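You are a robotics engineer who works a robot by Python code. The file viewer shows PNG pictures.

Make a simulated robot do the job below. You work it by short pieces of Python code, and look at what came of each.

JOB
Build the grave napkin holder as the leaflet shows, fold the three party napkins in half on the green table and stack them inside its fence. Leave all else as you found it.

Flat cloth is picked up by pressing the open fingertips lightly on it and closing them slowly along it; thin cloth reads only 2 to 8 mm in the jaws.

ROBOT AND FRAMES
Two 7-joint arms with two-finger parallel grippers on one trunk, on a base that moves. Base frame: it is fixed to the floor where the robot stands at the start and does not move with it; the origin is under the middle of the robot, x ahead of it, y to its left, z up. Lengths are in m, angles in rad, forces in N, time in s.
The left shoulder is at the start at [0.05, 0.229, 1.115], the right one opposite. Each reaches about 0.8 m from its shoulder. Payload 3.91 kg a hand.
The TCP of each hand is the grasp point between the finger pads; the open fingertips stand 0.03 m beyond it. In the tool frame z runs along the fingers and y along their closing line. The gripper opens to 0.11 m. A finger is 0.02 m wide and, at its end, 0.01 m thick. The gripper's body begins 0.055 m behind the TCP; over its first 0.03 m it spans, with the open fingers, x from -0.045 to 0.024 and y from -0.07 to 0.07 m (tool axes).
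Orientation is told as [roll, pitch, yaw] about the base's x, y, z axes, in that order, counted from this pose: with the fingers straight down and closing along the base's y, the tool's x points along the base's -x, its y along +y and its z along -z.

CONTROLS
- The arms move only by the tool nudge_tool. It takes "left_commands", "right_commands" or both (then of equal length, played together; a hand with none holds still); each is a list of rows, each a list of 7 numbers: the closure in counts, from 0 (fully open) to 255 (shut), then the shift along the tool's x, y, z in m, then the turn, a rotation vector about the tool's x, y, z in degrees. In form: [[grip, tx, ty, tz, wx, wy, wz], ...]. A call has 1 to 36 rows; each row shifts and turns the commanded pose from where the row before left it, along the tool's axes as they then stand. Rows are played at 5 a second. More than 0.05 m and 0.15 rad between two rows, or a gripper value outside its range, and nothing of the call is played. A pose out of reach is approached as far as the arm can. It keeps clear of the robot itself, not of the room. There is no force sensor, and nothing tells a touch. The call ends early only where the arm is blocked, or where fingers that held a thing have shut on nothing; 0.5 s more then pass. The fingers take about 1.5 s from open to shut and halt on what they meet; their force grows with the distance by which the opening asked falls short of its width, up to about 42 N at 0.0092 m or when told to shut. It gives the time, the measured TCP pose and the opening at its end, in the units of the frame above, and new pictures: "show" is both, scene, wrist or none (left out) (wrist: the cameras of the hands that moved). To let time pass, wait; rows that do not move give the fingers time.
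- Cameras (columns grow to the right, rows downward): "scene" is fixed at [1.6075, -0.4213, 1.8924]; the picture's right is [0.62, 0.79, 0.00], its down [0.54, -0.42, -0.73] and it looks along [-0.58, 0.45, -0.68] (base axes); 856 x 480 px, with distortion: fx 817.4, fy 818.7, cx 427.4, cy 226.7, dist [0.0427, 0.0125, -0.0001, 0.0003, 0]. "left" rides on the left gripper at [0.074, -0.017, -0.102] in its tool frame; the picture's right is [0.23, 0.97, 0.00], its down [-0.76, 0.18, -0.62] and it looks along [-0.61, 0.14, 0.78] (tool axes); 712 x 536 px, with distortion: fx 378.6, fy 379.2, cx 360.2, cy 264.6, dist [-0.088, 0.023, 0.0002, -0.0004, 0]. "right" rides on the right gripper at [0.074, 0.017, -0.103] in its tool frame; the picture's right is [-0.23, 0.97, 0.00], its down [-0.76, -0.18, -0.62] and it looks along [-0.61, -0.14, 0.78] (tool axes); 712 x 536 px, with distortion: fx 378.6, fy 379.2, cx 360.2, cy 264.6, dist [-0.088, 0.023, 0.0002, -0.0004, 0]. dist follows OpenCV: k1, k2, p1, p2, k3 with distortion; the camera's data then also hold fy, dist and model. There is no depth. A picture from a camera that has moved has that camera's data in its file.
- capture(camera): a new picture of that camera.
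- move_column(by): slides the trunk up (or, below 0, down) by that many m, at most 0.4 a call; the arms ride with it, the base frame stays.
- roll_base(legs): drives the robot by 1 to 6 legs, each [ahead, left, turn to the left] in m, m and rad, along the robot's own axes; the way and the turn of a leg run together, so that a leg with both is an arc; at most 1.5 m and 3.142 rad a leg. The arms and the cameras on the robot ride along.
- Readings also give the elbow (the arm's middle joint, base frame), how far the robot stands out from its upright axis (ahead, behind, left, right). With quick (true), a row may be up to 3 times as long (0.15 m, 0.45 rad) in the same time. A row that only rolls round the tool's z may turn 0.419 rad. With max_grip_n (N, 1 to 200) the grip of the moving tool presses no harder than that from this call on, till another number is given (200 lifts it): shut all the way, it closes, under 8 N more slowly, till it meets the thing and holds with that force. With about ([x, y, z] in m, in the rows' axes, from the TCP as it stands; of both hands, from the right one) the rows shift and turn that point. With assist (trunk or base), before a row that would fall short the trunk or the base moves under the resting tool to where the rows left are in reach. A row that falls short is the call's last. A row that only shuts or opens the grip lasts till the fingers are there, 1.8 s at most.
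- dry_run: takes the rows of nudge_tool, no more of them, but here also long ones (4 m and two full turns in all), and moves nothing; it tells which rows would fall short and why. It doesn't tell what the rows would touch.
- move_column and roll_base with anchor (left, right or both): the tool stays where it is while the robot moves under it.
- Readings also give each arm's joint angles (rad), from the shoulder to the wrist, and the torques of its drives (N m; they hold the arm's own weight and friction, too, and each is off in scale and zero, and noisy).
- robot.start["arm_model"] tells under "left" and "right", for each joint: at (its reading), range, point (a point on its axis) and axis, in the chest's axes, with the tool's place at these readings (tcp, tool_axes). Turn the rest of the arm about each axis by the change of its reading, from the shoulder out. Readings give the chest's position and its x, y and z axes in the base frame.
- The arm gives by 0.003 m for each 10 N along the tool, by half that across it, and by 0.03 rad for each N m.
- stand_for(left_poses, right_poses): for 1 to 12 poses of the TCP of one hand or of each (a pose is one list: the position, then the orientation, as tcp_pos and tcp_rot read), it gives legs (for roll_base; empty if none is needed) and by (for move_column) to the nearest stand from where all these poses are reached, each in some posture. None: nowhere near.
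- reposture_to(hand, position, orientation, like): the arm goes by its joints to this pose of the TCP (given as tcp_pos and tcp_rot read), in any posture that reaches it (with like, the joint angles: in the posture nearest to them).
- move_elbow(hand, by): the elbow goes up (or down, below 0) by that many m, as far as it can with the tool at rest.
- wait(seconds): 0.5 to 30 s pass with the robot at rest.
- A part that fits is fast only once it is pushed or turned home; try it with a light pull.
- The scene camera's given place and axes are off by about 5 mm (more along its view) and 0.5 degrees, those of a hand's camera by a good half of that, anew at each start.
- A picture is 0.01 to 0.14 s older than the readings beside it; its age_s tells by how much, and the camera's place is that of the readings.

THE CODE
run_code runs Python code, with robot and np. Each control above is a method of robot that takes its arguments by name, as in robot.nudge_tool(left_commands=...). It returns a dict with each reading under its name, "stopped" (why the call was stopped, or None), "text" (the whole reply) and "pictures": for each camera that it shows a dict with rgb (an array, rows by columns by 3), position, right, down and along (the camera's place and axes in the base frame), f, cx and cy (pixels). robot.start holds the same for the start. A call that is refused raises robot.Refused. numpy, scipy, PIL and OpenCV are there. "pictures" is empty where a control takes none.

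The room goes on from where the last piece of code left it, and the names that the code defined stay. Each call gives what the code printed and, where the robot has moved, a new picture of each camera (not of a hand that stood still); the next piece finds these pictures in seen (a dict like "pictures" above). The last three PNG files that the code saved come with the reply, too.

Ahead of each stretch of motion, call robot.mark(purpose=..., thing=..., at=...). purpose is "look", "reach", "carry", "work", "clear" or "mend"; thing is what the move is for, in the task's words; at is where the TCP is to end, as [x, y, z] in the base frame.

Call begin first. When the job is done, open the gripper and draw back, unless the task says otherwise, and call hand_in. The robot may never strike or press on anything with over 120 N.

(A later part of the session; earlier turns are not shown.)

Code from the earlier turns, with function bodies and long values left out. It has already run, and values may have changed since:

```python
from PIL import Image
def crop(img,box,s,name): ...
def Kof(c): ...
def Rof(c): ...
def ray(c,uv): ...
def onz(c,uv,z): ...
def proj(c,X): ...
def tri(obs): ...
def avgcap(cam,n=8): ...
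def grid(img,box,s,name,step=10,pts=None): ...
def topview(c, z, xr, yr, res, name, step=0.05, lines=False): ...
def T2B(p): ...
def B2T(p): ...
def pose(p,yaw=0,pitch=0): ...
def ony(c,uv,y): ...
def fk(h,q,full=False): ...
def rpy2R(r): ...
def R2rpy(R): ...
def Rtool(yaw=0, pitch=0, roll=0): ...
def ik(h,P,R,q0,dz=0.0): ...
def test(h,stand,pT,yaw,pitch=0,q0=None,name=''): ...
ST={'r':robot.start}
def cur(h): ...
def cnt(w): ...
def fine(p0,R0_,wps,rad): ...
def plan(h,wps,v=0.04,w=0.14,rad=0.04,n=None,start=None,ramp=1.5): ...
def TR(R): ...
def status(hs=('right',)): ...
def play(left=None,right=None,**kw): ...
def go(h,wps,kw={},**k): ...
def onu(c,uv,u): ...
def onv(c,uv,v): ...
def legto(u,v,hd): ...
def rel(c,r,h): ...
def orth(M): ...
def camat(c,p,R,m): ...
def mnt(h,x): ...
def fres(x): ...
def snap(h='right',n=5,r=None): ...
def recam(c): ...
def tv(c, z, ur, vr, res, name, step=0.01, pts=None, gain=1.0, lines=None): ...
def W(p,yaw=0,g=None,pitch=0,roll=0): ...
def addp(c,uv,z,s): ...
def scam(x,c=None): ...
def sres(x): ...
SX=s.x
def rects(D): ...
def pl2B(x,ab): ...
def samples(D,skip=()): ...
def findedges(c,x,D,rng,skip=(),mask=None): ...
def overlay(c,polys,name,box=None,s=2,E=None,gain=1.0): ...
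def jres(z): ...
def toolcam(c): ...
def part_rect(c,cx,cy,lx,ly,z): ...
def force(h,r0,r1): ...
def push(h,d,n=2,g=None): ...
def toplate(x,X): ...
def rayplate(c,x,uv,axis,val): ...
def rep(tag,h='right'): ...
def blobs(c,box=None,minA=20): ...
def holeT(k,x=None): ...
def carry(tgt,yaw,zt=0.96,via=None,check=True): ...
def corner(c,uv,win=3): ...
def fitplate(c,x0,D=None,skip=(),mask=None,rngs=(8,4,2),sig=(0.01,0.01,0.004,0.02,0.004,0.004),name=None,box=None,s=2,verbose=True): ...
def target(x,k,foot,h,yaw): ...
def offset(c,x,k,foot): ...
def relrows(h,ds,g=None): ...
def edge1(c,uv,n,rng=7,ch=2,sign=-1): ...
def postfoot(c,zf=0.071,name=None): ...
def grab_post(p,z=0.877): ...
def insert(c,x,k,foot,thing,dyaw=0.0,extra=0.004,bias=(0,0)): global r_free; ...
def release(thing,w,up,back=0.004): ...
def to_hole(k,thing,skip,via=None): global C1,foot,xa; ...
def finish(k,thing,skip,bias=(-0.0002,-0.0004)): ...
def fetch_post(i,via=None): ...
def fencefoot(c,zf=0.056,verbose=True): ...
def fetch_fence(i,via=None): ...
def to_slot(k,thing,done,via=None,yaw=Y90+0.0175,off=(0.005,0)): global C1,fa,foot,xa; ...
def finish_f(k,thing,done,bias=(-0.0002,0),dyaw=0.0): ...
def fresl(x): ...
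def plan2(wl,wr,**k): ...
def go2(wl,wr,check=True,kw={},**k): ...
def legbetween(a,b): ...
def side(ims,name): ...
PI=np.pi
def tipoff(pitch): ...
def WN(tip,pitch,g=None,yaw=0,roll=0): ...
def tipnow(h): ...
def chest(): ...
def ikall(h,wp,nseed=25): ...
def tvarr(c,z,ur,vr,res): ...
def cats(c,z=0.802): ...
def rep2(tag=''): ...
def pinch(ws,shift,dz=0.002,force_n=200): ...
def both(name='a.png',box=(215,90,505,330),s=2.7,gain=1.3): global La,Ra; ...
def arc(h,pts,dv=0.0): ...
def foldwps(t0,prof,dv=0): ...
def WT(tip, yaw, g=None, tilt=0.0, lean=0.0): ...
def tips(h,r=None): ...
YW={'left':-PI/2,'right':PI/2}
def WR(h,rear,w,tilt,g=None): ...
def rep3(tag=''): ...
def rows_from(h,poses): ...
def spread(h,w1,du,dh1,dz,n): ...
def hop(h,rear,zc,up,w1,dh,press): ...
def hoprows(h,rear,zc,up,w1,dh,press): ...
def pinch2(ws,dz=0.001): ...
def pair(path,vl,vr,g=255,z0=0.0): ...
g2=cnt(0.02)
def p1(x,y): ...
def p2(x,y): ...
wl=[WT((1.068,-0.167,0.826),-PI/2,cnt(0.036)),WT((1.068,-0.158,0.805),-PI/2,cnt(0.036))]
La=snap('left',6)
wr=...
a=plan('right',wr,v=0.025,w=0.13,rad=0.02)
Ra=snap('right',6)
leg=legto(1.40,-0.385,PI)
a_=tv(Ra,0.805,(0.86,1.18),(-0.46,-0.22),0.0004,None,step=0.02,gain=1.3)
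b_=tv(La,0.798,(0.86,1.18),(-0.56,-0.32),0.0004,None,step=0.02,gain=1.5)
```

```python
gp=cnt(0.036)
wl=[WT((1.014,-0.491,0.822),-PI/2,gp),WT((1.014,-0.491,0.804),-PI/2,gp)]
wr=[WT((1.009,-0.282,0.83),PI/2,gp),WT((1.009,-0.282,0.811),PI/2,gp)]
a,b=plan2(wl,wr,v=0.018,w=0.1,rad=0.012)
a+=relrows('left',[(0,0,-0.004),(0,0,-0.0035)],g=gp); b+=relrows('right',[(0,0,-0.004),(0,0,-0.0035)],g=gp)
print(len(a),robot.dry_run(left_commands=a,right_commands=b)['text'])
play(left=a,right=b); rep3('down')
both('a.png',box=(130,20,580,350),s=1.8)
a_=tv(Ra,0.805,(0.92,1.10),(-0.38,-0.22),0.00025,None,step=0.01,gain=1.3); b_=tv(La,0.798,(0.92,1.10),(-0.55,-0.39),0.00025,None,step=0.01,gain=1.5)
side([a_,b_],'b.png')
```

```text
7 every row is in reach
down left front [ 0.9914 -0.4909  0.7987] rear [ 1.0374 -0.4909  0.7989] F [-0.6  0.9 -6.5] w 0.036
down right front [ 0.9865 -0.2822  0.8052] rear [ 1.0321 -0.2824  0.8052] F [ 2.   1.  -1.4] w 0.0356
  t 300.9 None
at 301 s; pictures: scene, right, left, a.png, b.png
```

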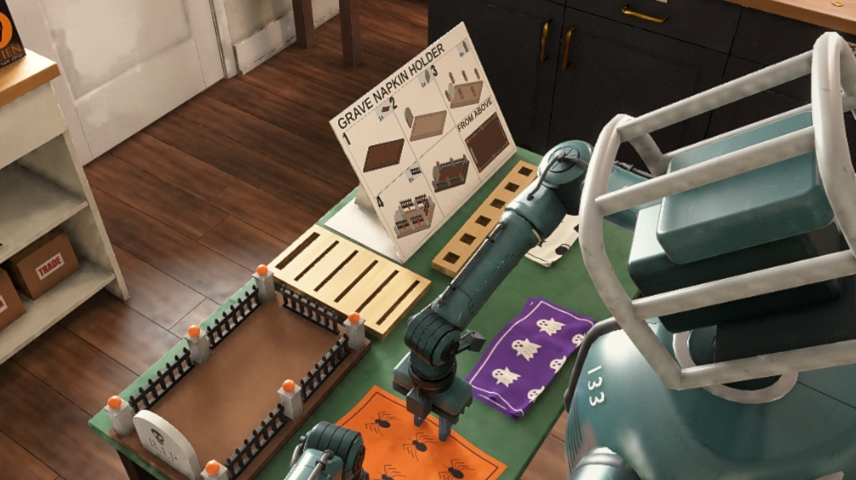

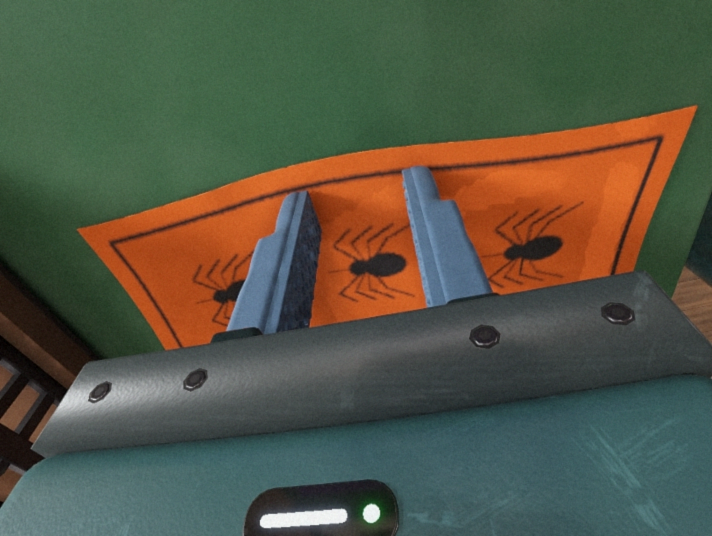

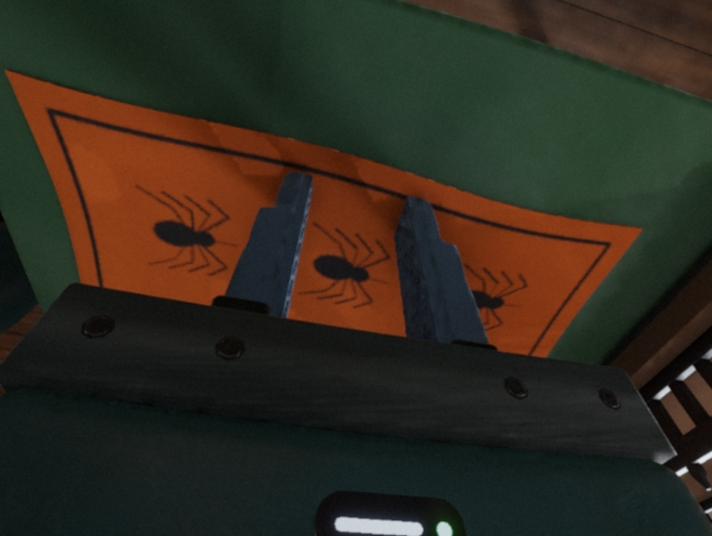

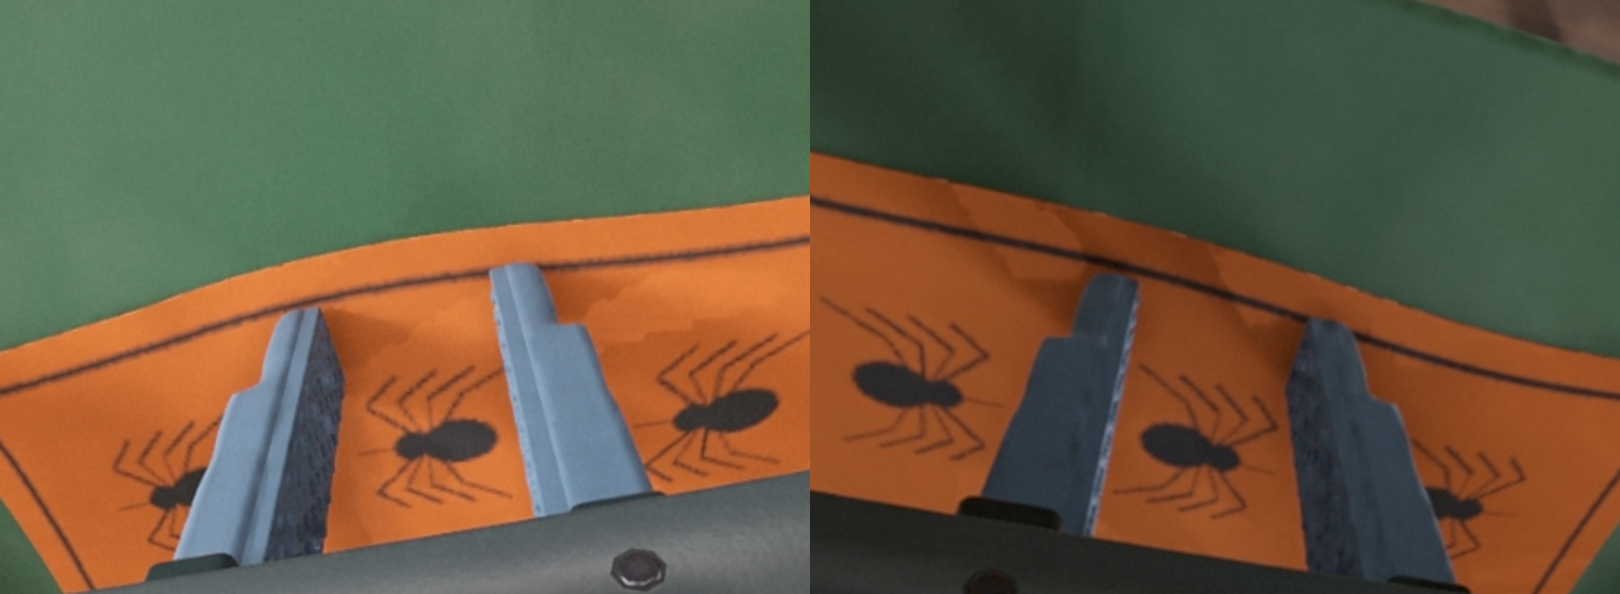

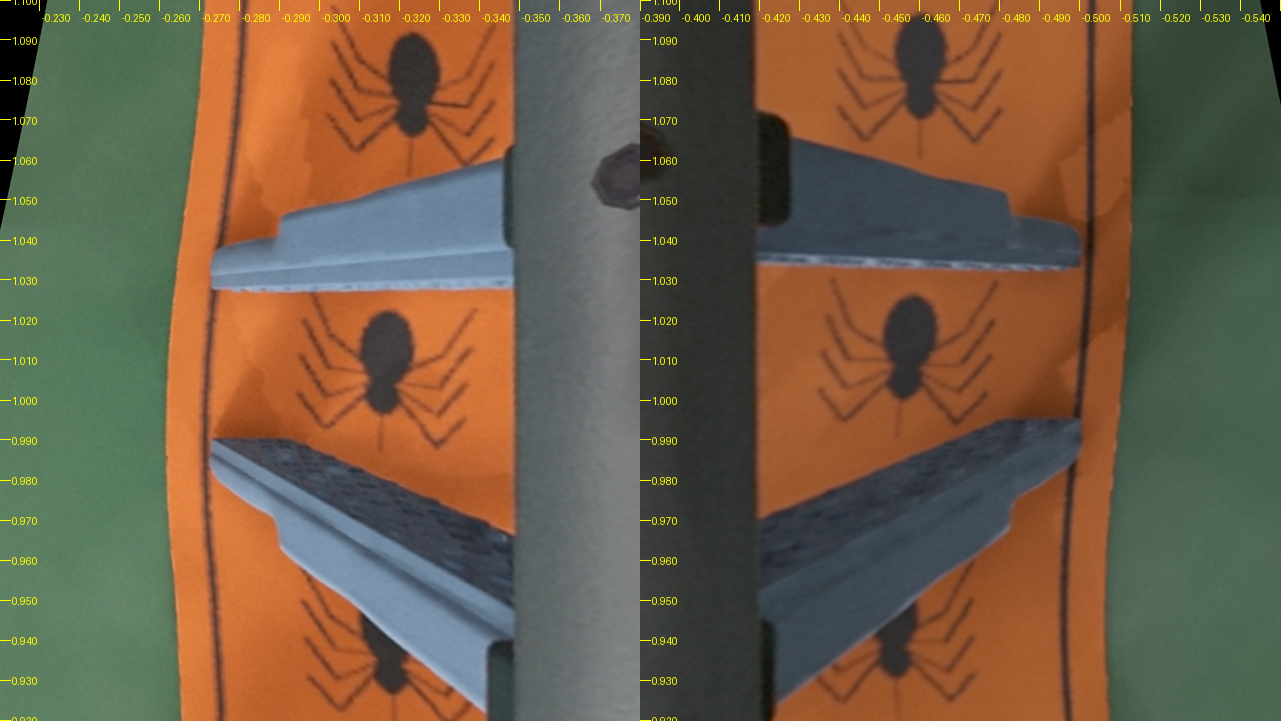

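```python
robot.mark(purpose='work',thing='orange party napkin',at=list(map(float,T2B([1.10,-0.282,0.845]))))
pinch2([0.031,0.026,0.021,0.016,0.011,0.005],dz=-0.0003)
both('a.png',box=(30,0,712,350),s=1.2)
a_=tv(Ra,0.805,(0.88,1.14),(-0.38,-0.22),0.0003,None,step=0.01,gain=1.3); b_=tv(La,0.798,(0.88,1.14),(-0.55,-0.39),0.0003,None,step=0.01,gain=1.5)
side([a_,b_],'b.png')
```

```text
pinch left front [ 1.0086 -0.4907  0.7989] rear [ 1.0203 -0.4907  0.7989] F [ 1.5 -2.3 -5.4] w 0.0017
pinch right front [ 1.0032 -0.283   0.8051] rear [ 1.0152 -0.283   0.8051] F [-0.3  0.  -5. ] w 0.002
  t 303.9 None
at 304 s; pictures: scene, right, left, a.png, b.png
```

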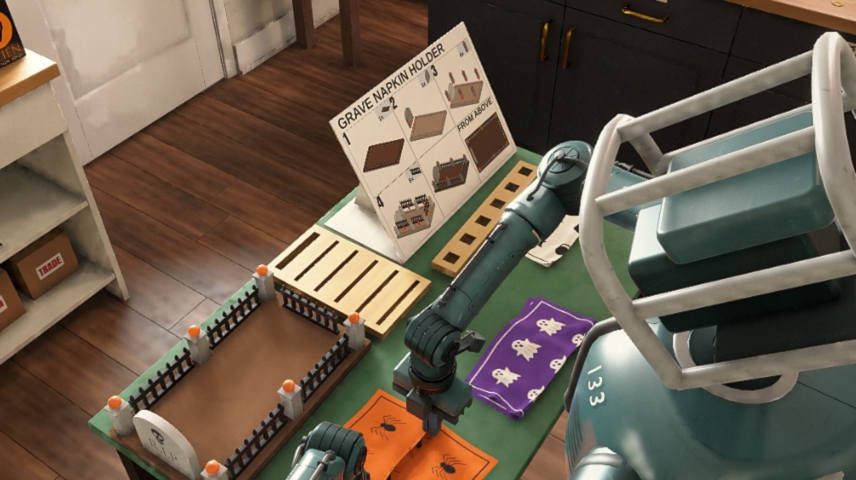

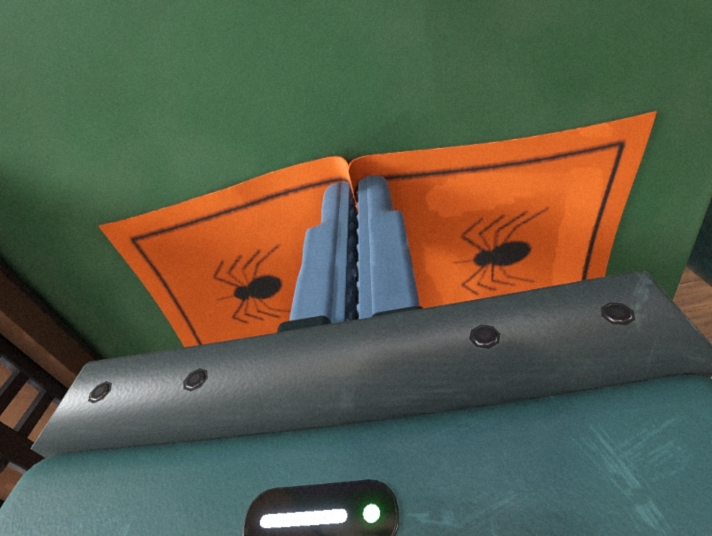

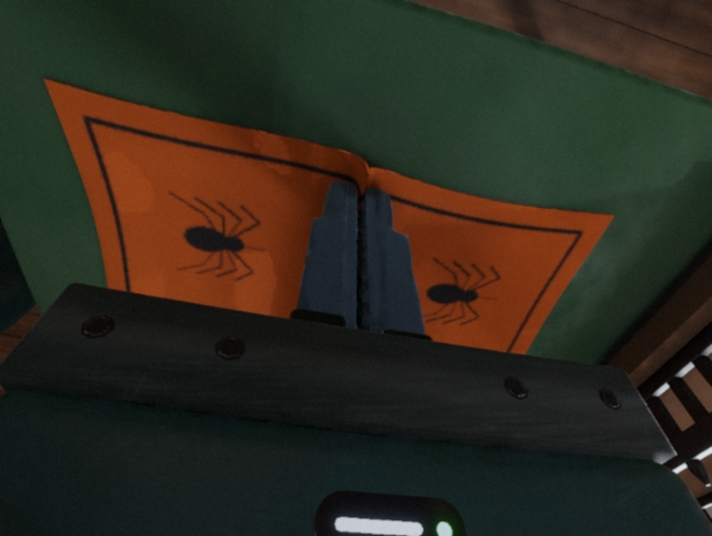

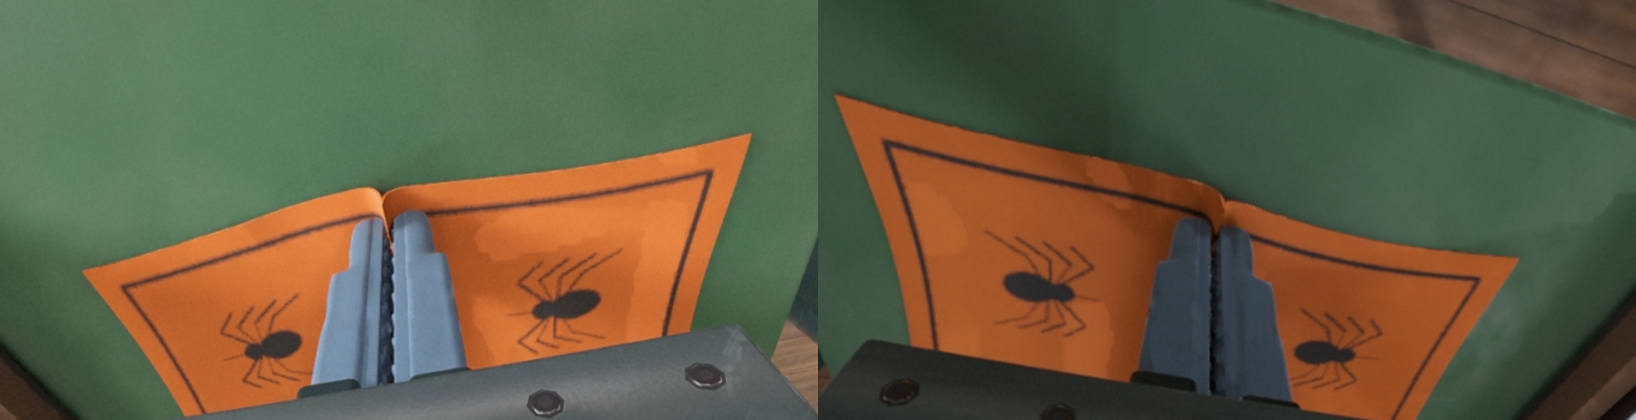

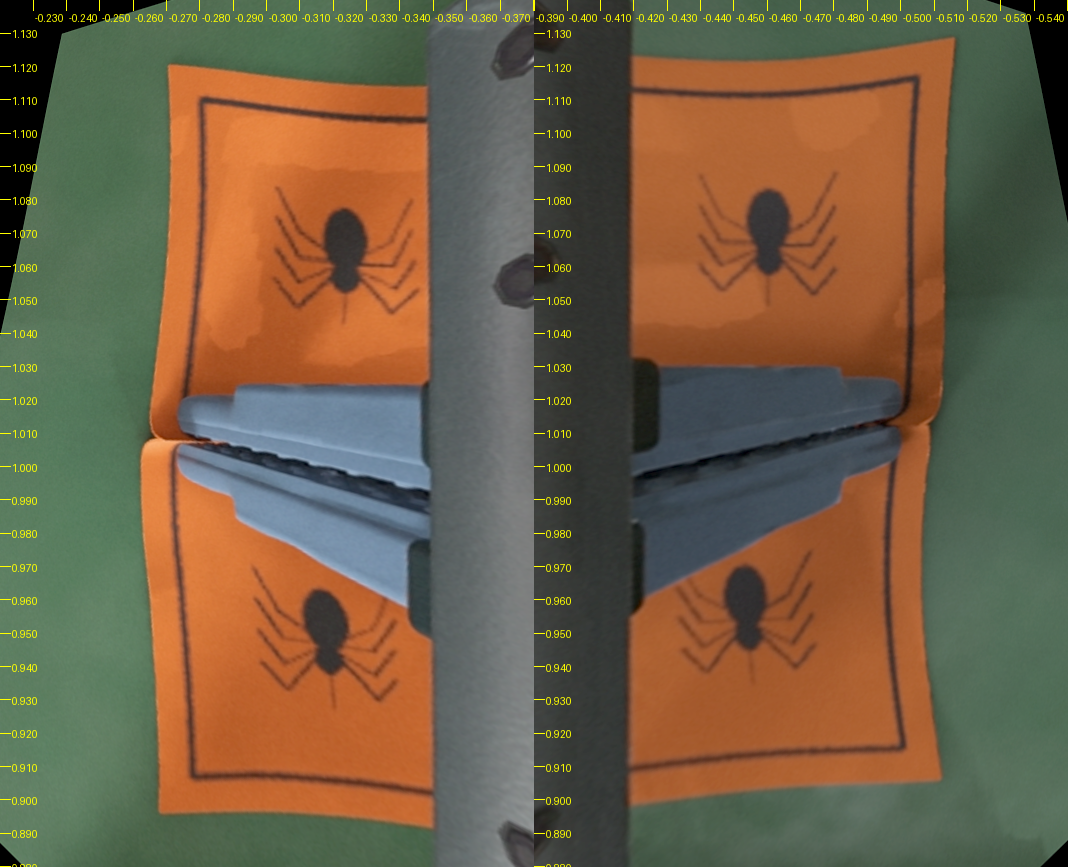

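```python
path1=[(1.009,0.105,0),(0.985,0.139,0),(0.94,0.135,0),(0.975,0.103,-0.08),(1.02,0.062,-0.25)]
path2=[(1.06,0.035,-0.35),(1.085,0.018,-0.4),(1.10,0.012,-0.4)]
wl,wr=pair(path1+path2,-0.4915,-0.282)
a,b=plan2(wl,wr,v=0.016,w=0.1,rad=0.02); print(len(a),robot.dry_run(left_commands=a[:36],right_commands=b[:36])['text'])
wl,wr=pair(path1,-0.4915,-0.282)
go2(wl,wr,v=0.014,w=0.1,rad=0.02); rep3('lay')
both('a.png',box=(100,0,612,350),s=1.6)
S=scam(SX,avgcap('scene',2)); Image.fromarray(S['rgb']).crop((300,300,560,480)).resize((1300,900),Image.BICUBIC).save('c.png')
```

```text
26 every row is in reach
22 every row is in reach
lay left front [ 1.0188 -0.4919  0.8582] rear [ 1.0301 -0.4919  0.8554] F [ 2.1 -3.5  0.3] w 0.0017
lay right front [ 1.0138 -0.2815  0.8662] rear [ 1.0251 -0.2815  0.8634] F [ 1.4  2.3 -0.9] w 0.0017
  t 308.7 None
at 309 s; pictures: scene, right, left, a.png, c.png
```

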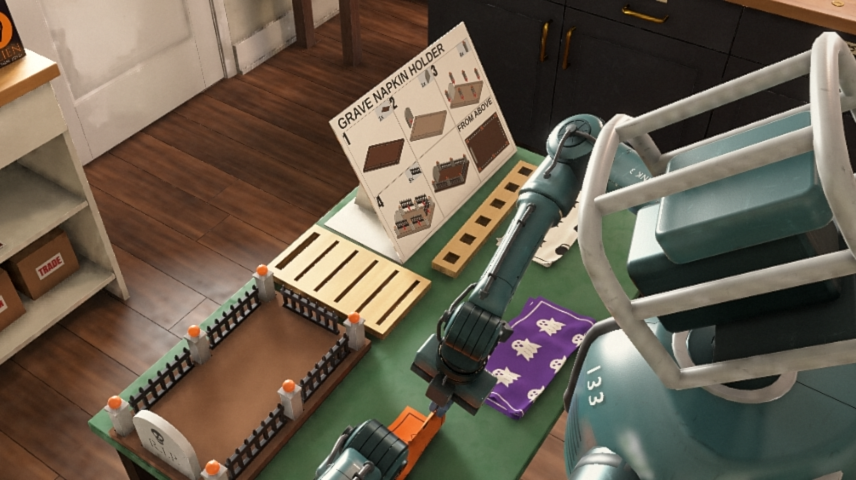

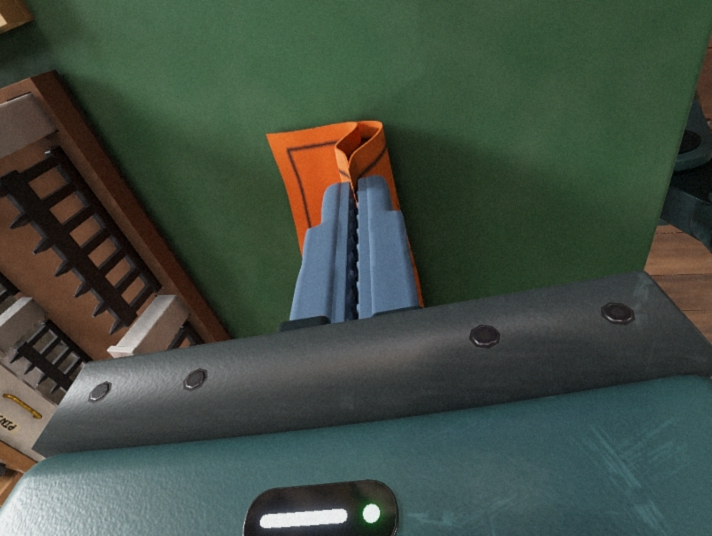

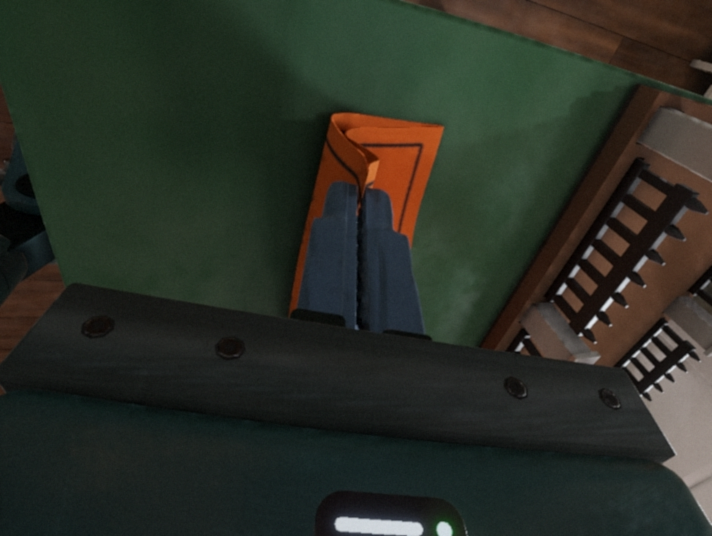

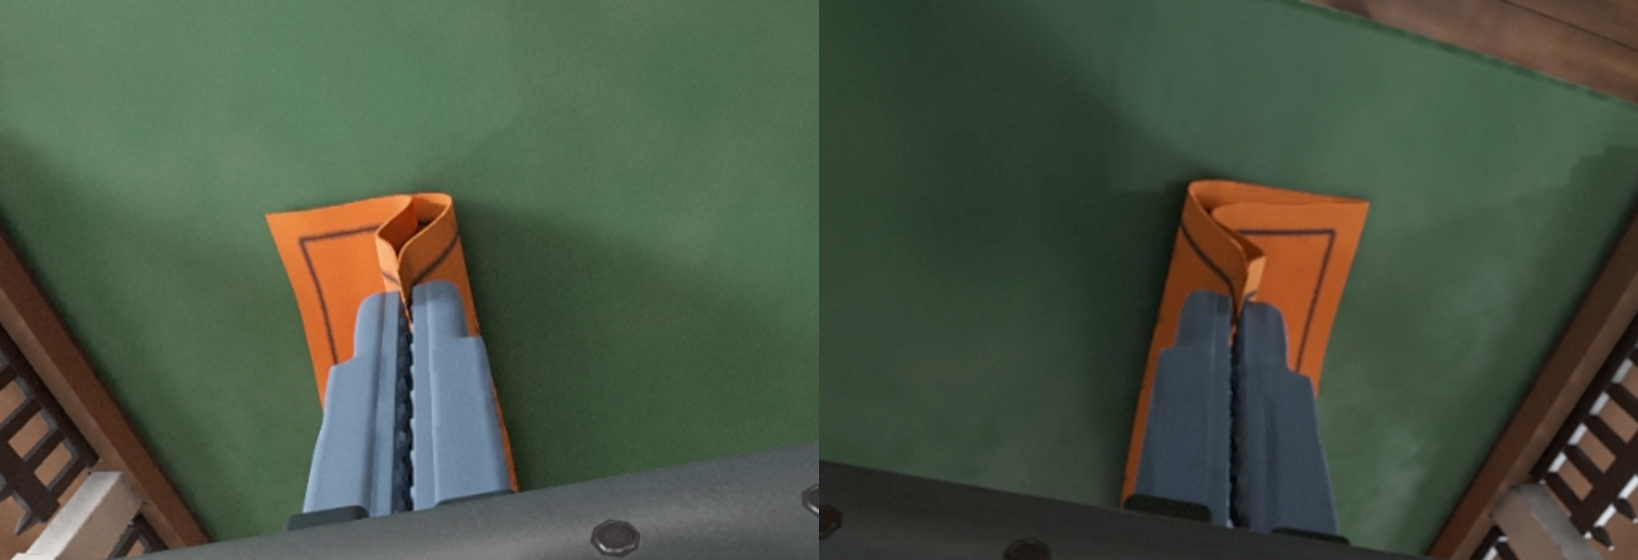

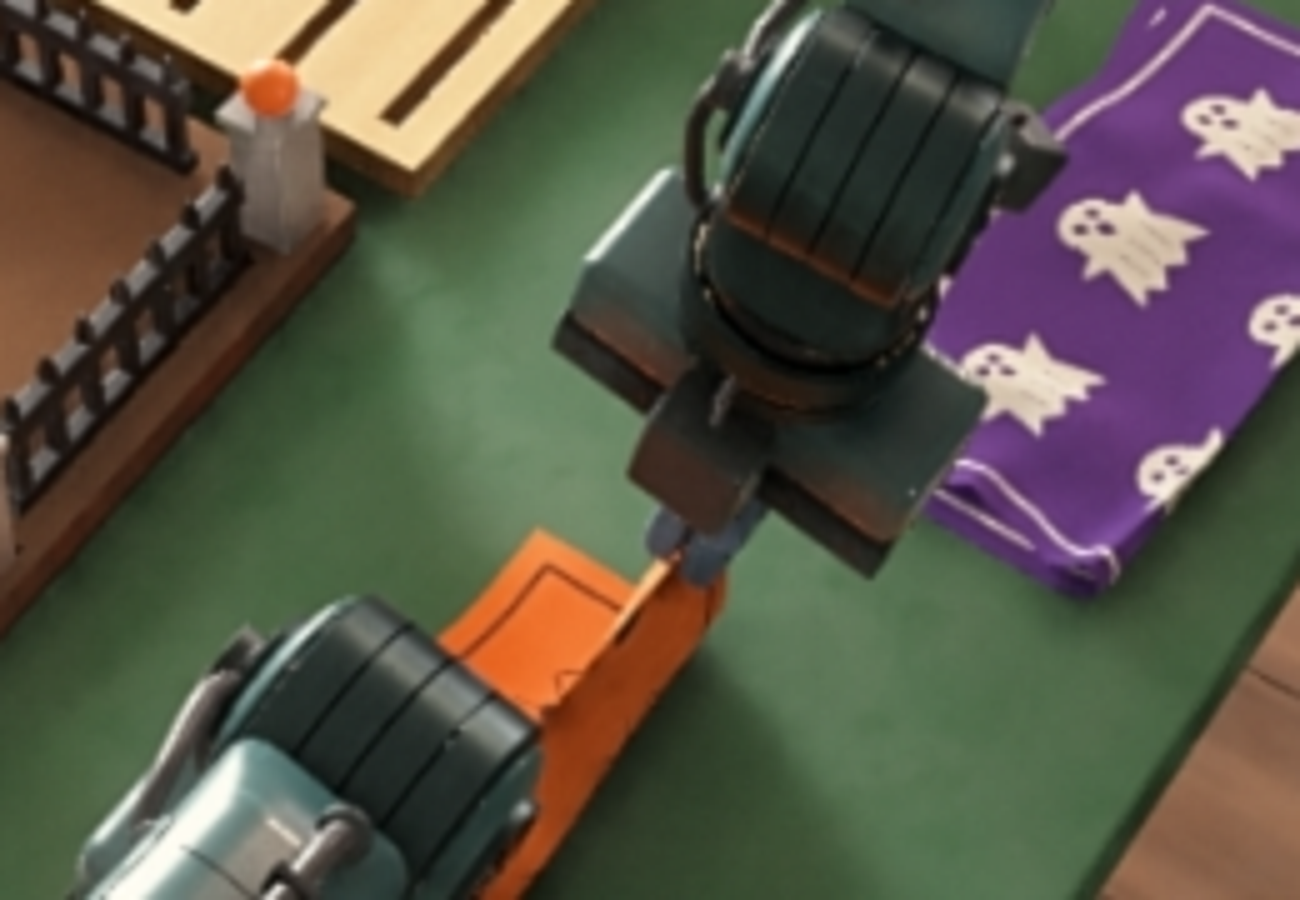

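```python
wl,wr=pair([(1.058,0.037,-0.35),(1.083,0.019,-0.4),(1.096,0.012,-0.4)],-0.4915,-0.282)
go2(wl,wr,v=0.013,w=0.1,rad=0.015); rep3('laid')
robot.mark(purpose='clear',thing='orange party napkin',at=list(map(float,T2B([1.10,-0.282,0.885]))))
g2=cnt(0.02)
play(left=[[g2,0,0,0,0,0,0]],right=[[g2,0,0,0,0,0,0]])
wl,wr=pair([(1.108,0.04,-0.35),(1.10,0.052,0)],-0.4915,-0.282,g=g2)
wl[-1]=(wl[-1][0],wl[-1][1],cnt(0.036)); wr[-1]=(wr[-1][0],wr[-1][1],cnt(0.036))
go2(wl,wr,v=0.02,w=0.12,rad=0.01); rep3('clear'); r_free=ST['r']
both('a.png',box=(130,40,580,350),s=1.8)
a_=tv(Ra,0.807,(0.95,1.15),(-0.39,-0.23),0.00025,None,step=0.01,gain=1.3); b_=tv(La,0.800,(0.95,1.15),(-0.55,-0.39),0.00025,None,step=0.01,gain=1.5)
side([a_,b_],'b.png')
```

```text
9 every row is in reach
laid left front [ 1.0937 -0.491   0.812 ] rear [ 1.1045 -0.491   0.8074] F [ 6.6 -3.1 -1. ] w 0.0017
laid right front [ 1.0908 -0.2819  0.8187] rear [ 1.1015 -0.2819  0.8141] F [ 5.3  0.4 -3. ] w 0.0017
  t 311.4 None
6 every row is in reach
clear left front [ 1.081  -0.4914  0.8494] rear [ 1.1266 -0.4913  0.8494] F [ 3.8 -1.4 -2. ] w 0.0356
clear right front [ 1.077  -0.2824  0.8569] rear [ 1.1226 -0.2825  0.8569] F [ 2.8 -1.  -3.3] w 0.0356
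  t 314.3 None
at 314 s; pictures: scene, right, left, a.png, b.png
```

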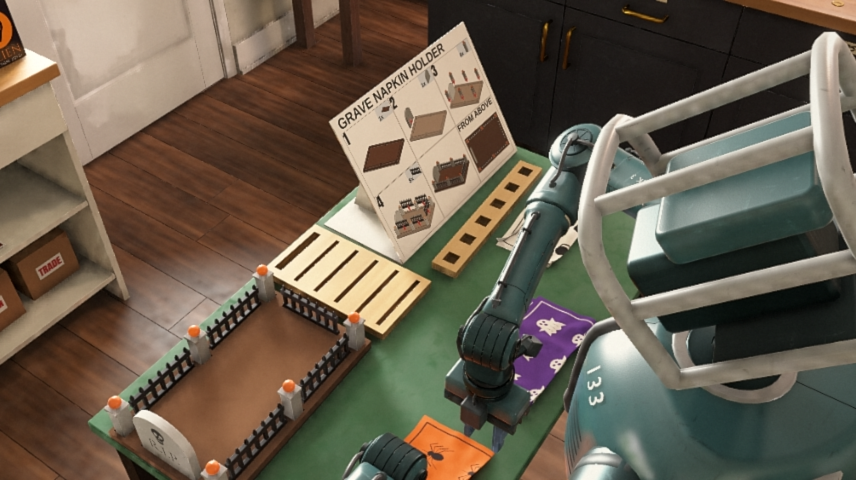

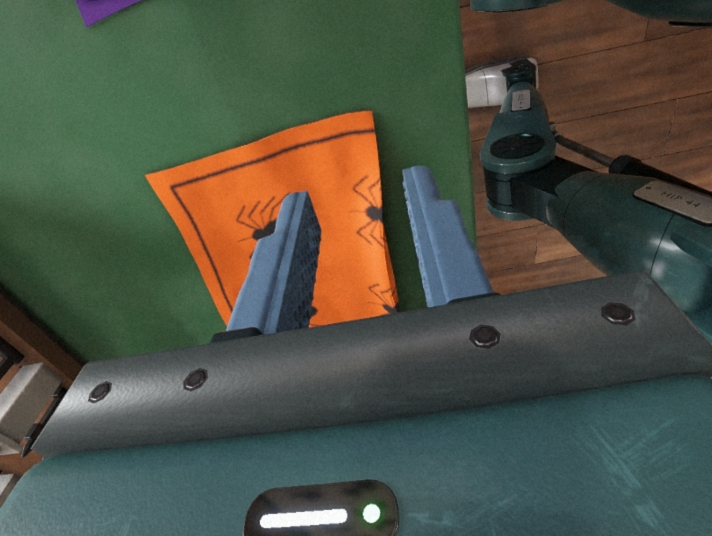

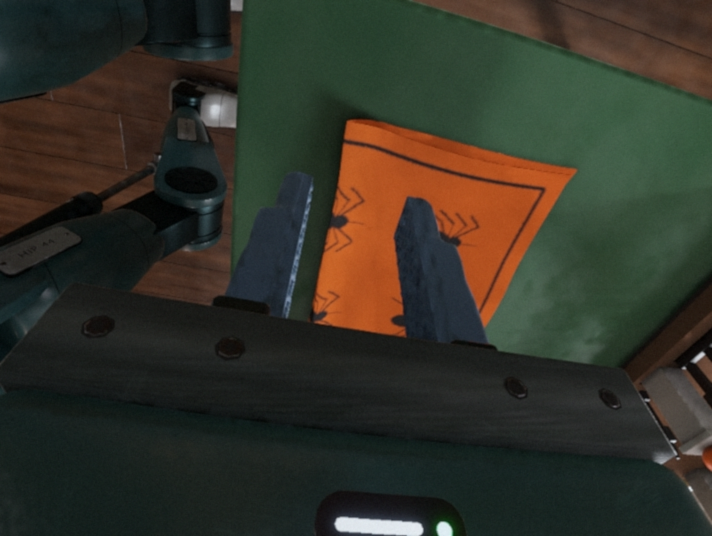

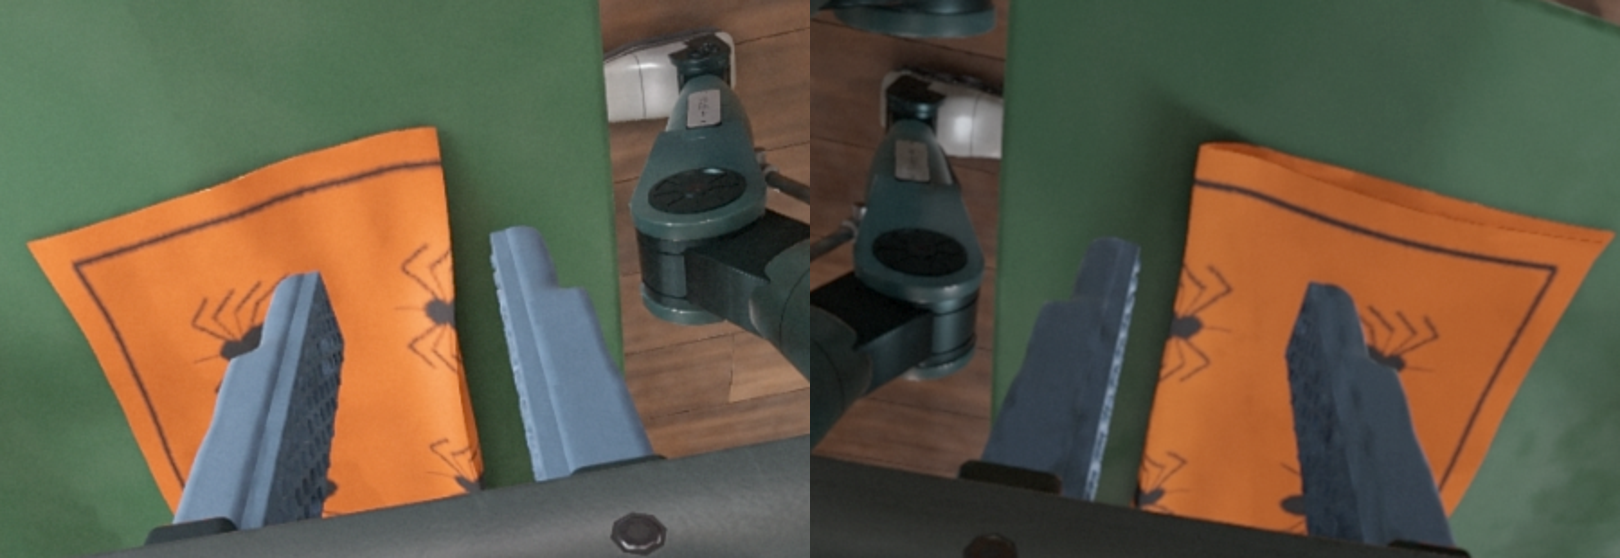

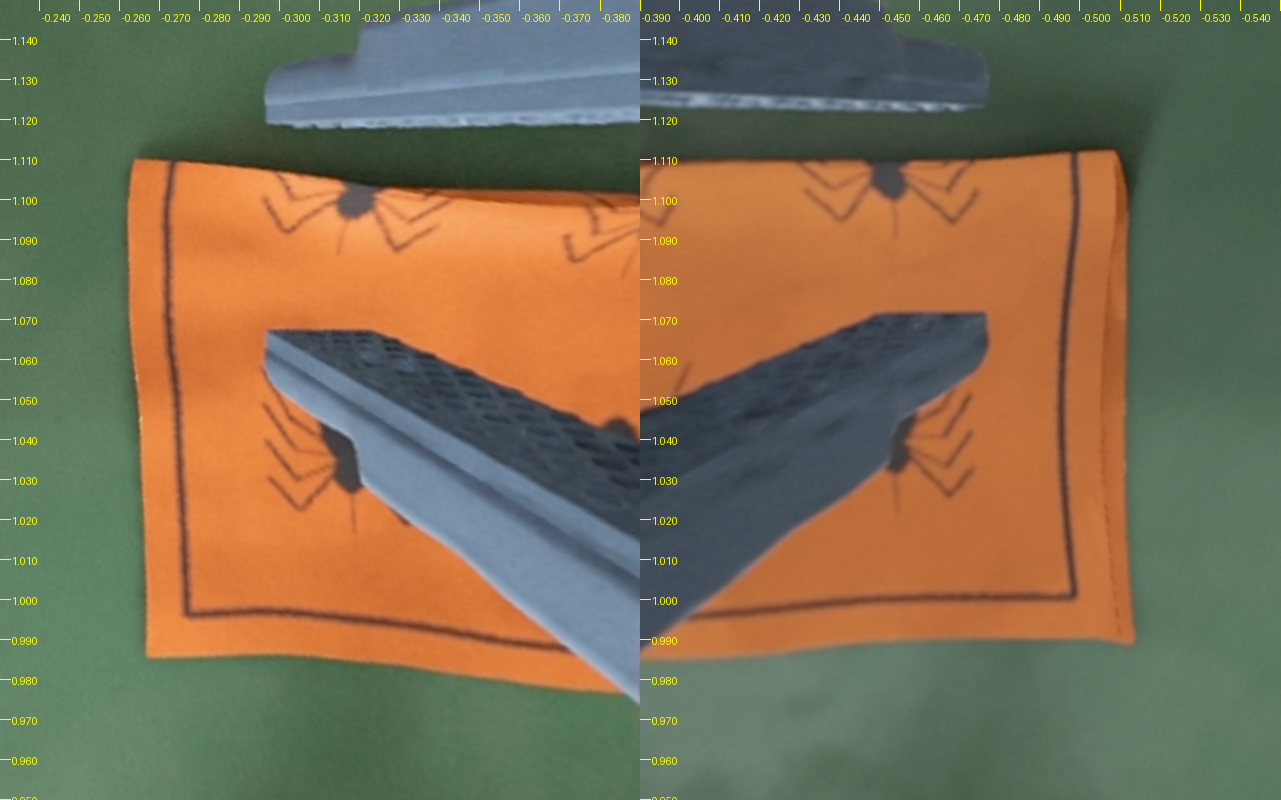

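```python
def WF(h,padu,v,z,w,tilt,g=None):
    # by the front finger's pad edge
    y=np.array([np.cos(tilt),0,np.sin(tilt)])
    return WT(np.array([padu,v,z])+(w/2)*y,YW[h],cnt(w) if g is None else g,tilt=tilt)
def down_crease(cl,cr,vl,vr,zl=0.7997,zr=0.8063,d=0.018,w=0.027,t=-0.055,press=0.002):
    wl=[WF('left',cl-d,vl,zl+0.02,w,t),WF('left',cl-d,vl,zl+0.005,w,t)]
    wr=[WF('right',cr-d,vr,zr+0.02,w,t),WF('right',cr-d,vr,zr+0.005,w,t)]
    a,b=plan2(wl,wr,v=0.018,w=0.1,rad=0.012)
    ds=[(0,0,-0.004),(0,0,-0.001-press)]
    a+=relrows('left',ds,g=cnt(w)); b+=relrows('right',ds,g=cnt(w))
    t_=robot.dry_run(left_commands=a,right_commands=b)['text']; print(len(a),t_); assert 'every row' in t_
    play(left=a,right=b); rep3('down')
robot.mark(purpose='reach',thing='folded orange party napkin',at=list(map(float,T2B([1.104,-0.282,0.836]))))
down_crease(1.1115,1.109,-0.491,-0.282)
both('a.png',box=(220,90,500,300),s=2.9)
```

```text
6 every row is in reach
down left front [ 1.0889 -0.4913  0.8005] rear [ 1.1255 -0.4913  0.7988] F [ 0.3 -0.5 -7.5] w 0.0267
down right front [ 1.0864 -0.282   0.8056] rear [ 1.123  -0.282   0.8035] F [ 0.4  0.2 -3. ] w 0.0267
  t 315.9 None
at 316 s; pictures: scene, right, left, a.png
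```

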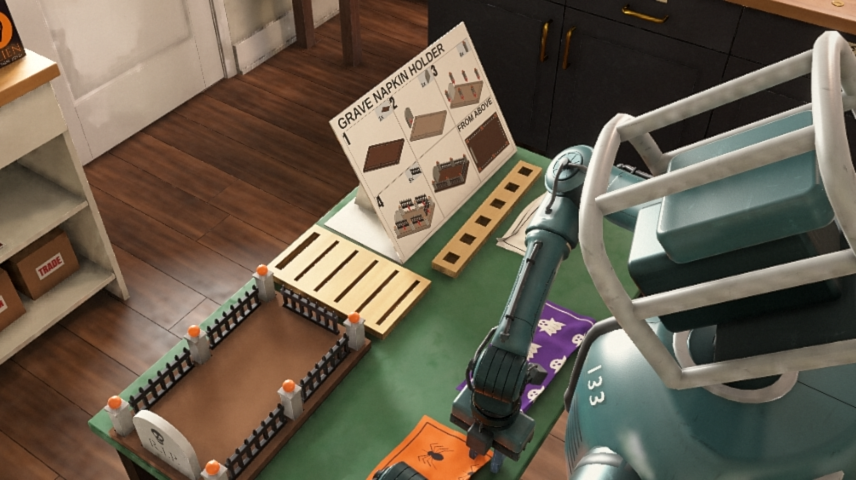

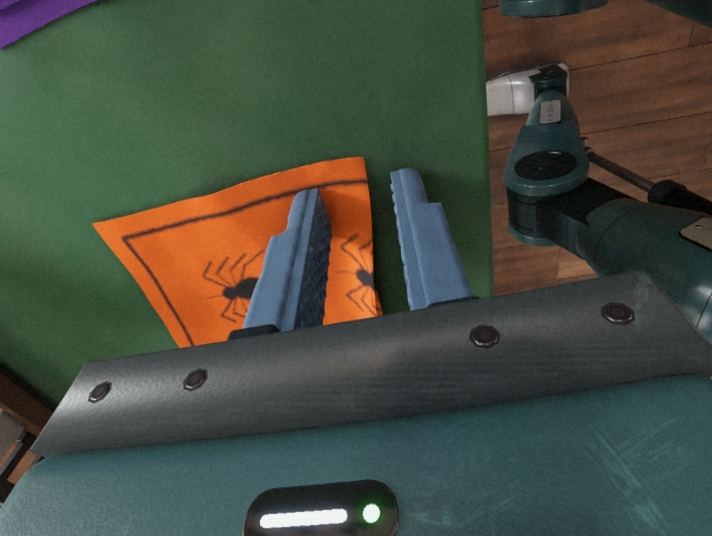

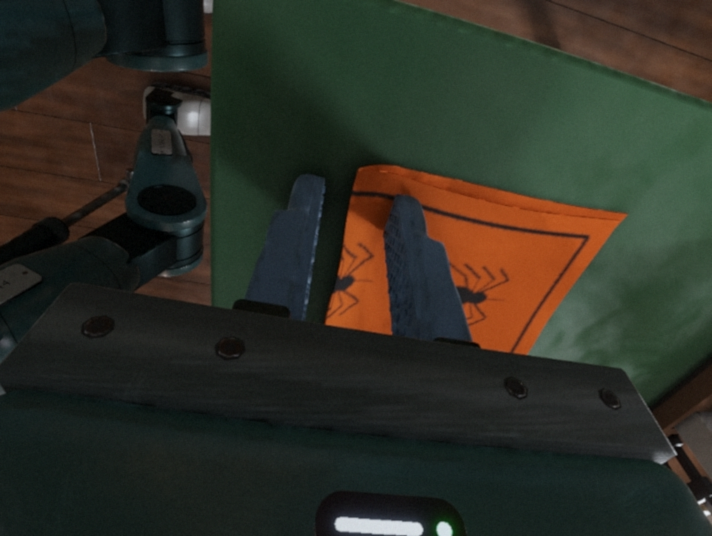

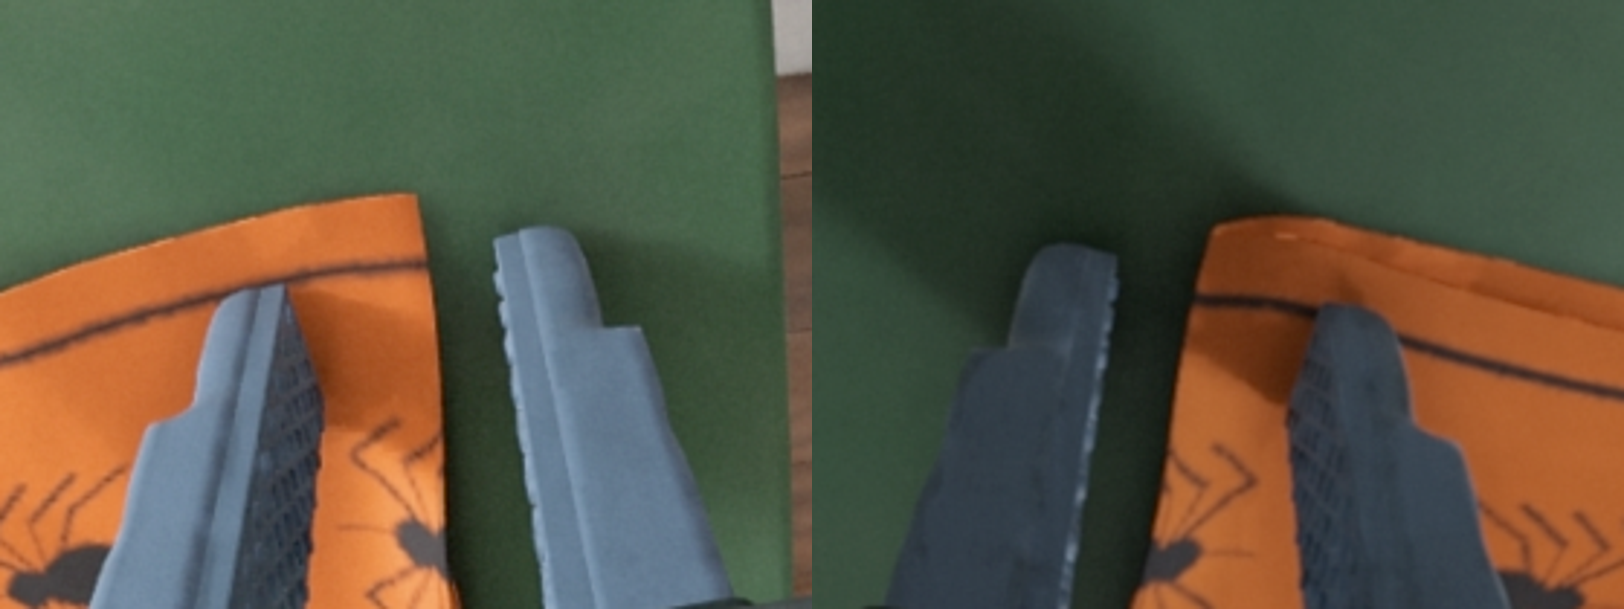

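```python
def pinch_crease(dzl=0,dzr=0,ws=(0.022,0.018,0.014,0.010,0.006)):
    rows={}
    for h,dz in (('left',dzl),('right',dzr)):
        prev=ST['r'][h+'_width']; a=[]
        for i,w in enumerate(list(ws)+[0.003]):
            g=cnt(w) if i<len(ws) else 255
            a+=[[g]+relrows(h,[(-(prev-w)/2,0,dz if i==0 else 0)])[0][1:]]; prev=w
        a+=[[255,0,0,0,0,0,0]]; rows[h]=a
    play(left=rows['left'],right=rows['right']); rep3('pinch')
pinch_crease(0.0005,-0.0008)
both('a.png',box=(220,90,500,300),s=2.9)
a_=tv(Ra,0.807,(0.95,1.15),(-0.39,-0.23),0.00025,None,step=0.01,gain=1.3); b_=tv(La,0.800,(0.95,1.15),(-0.55,-0.39),0.00025,None,step=0.01,gain=1.5)
side([a_,b_],'b.png')
```

```text
pinch left front [ 1.0899 -0.4903  0.8005] rear [ 1.1068 -0.4904  0.7997] F [-4.1 -3.9 -3.5] w 0.0069
pinch right front [ 1.0872 -0.2835  0.8054] rear [ 1.1055 -0.2835  0.8045] F [-2.9  6.  -2. ] w 0.0083
  t 317.6 None
at 318 s; pictures: scene, right, left, a.png, b.png
```

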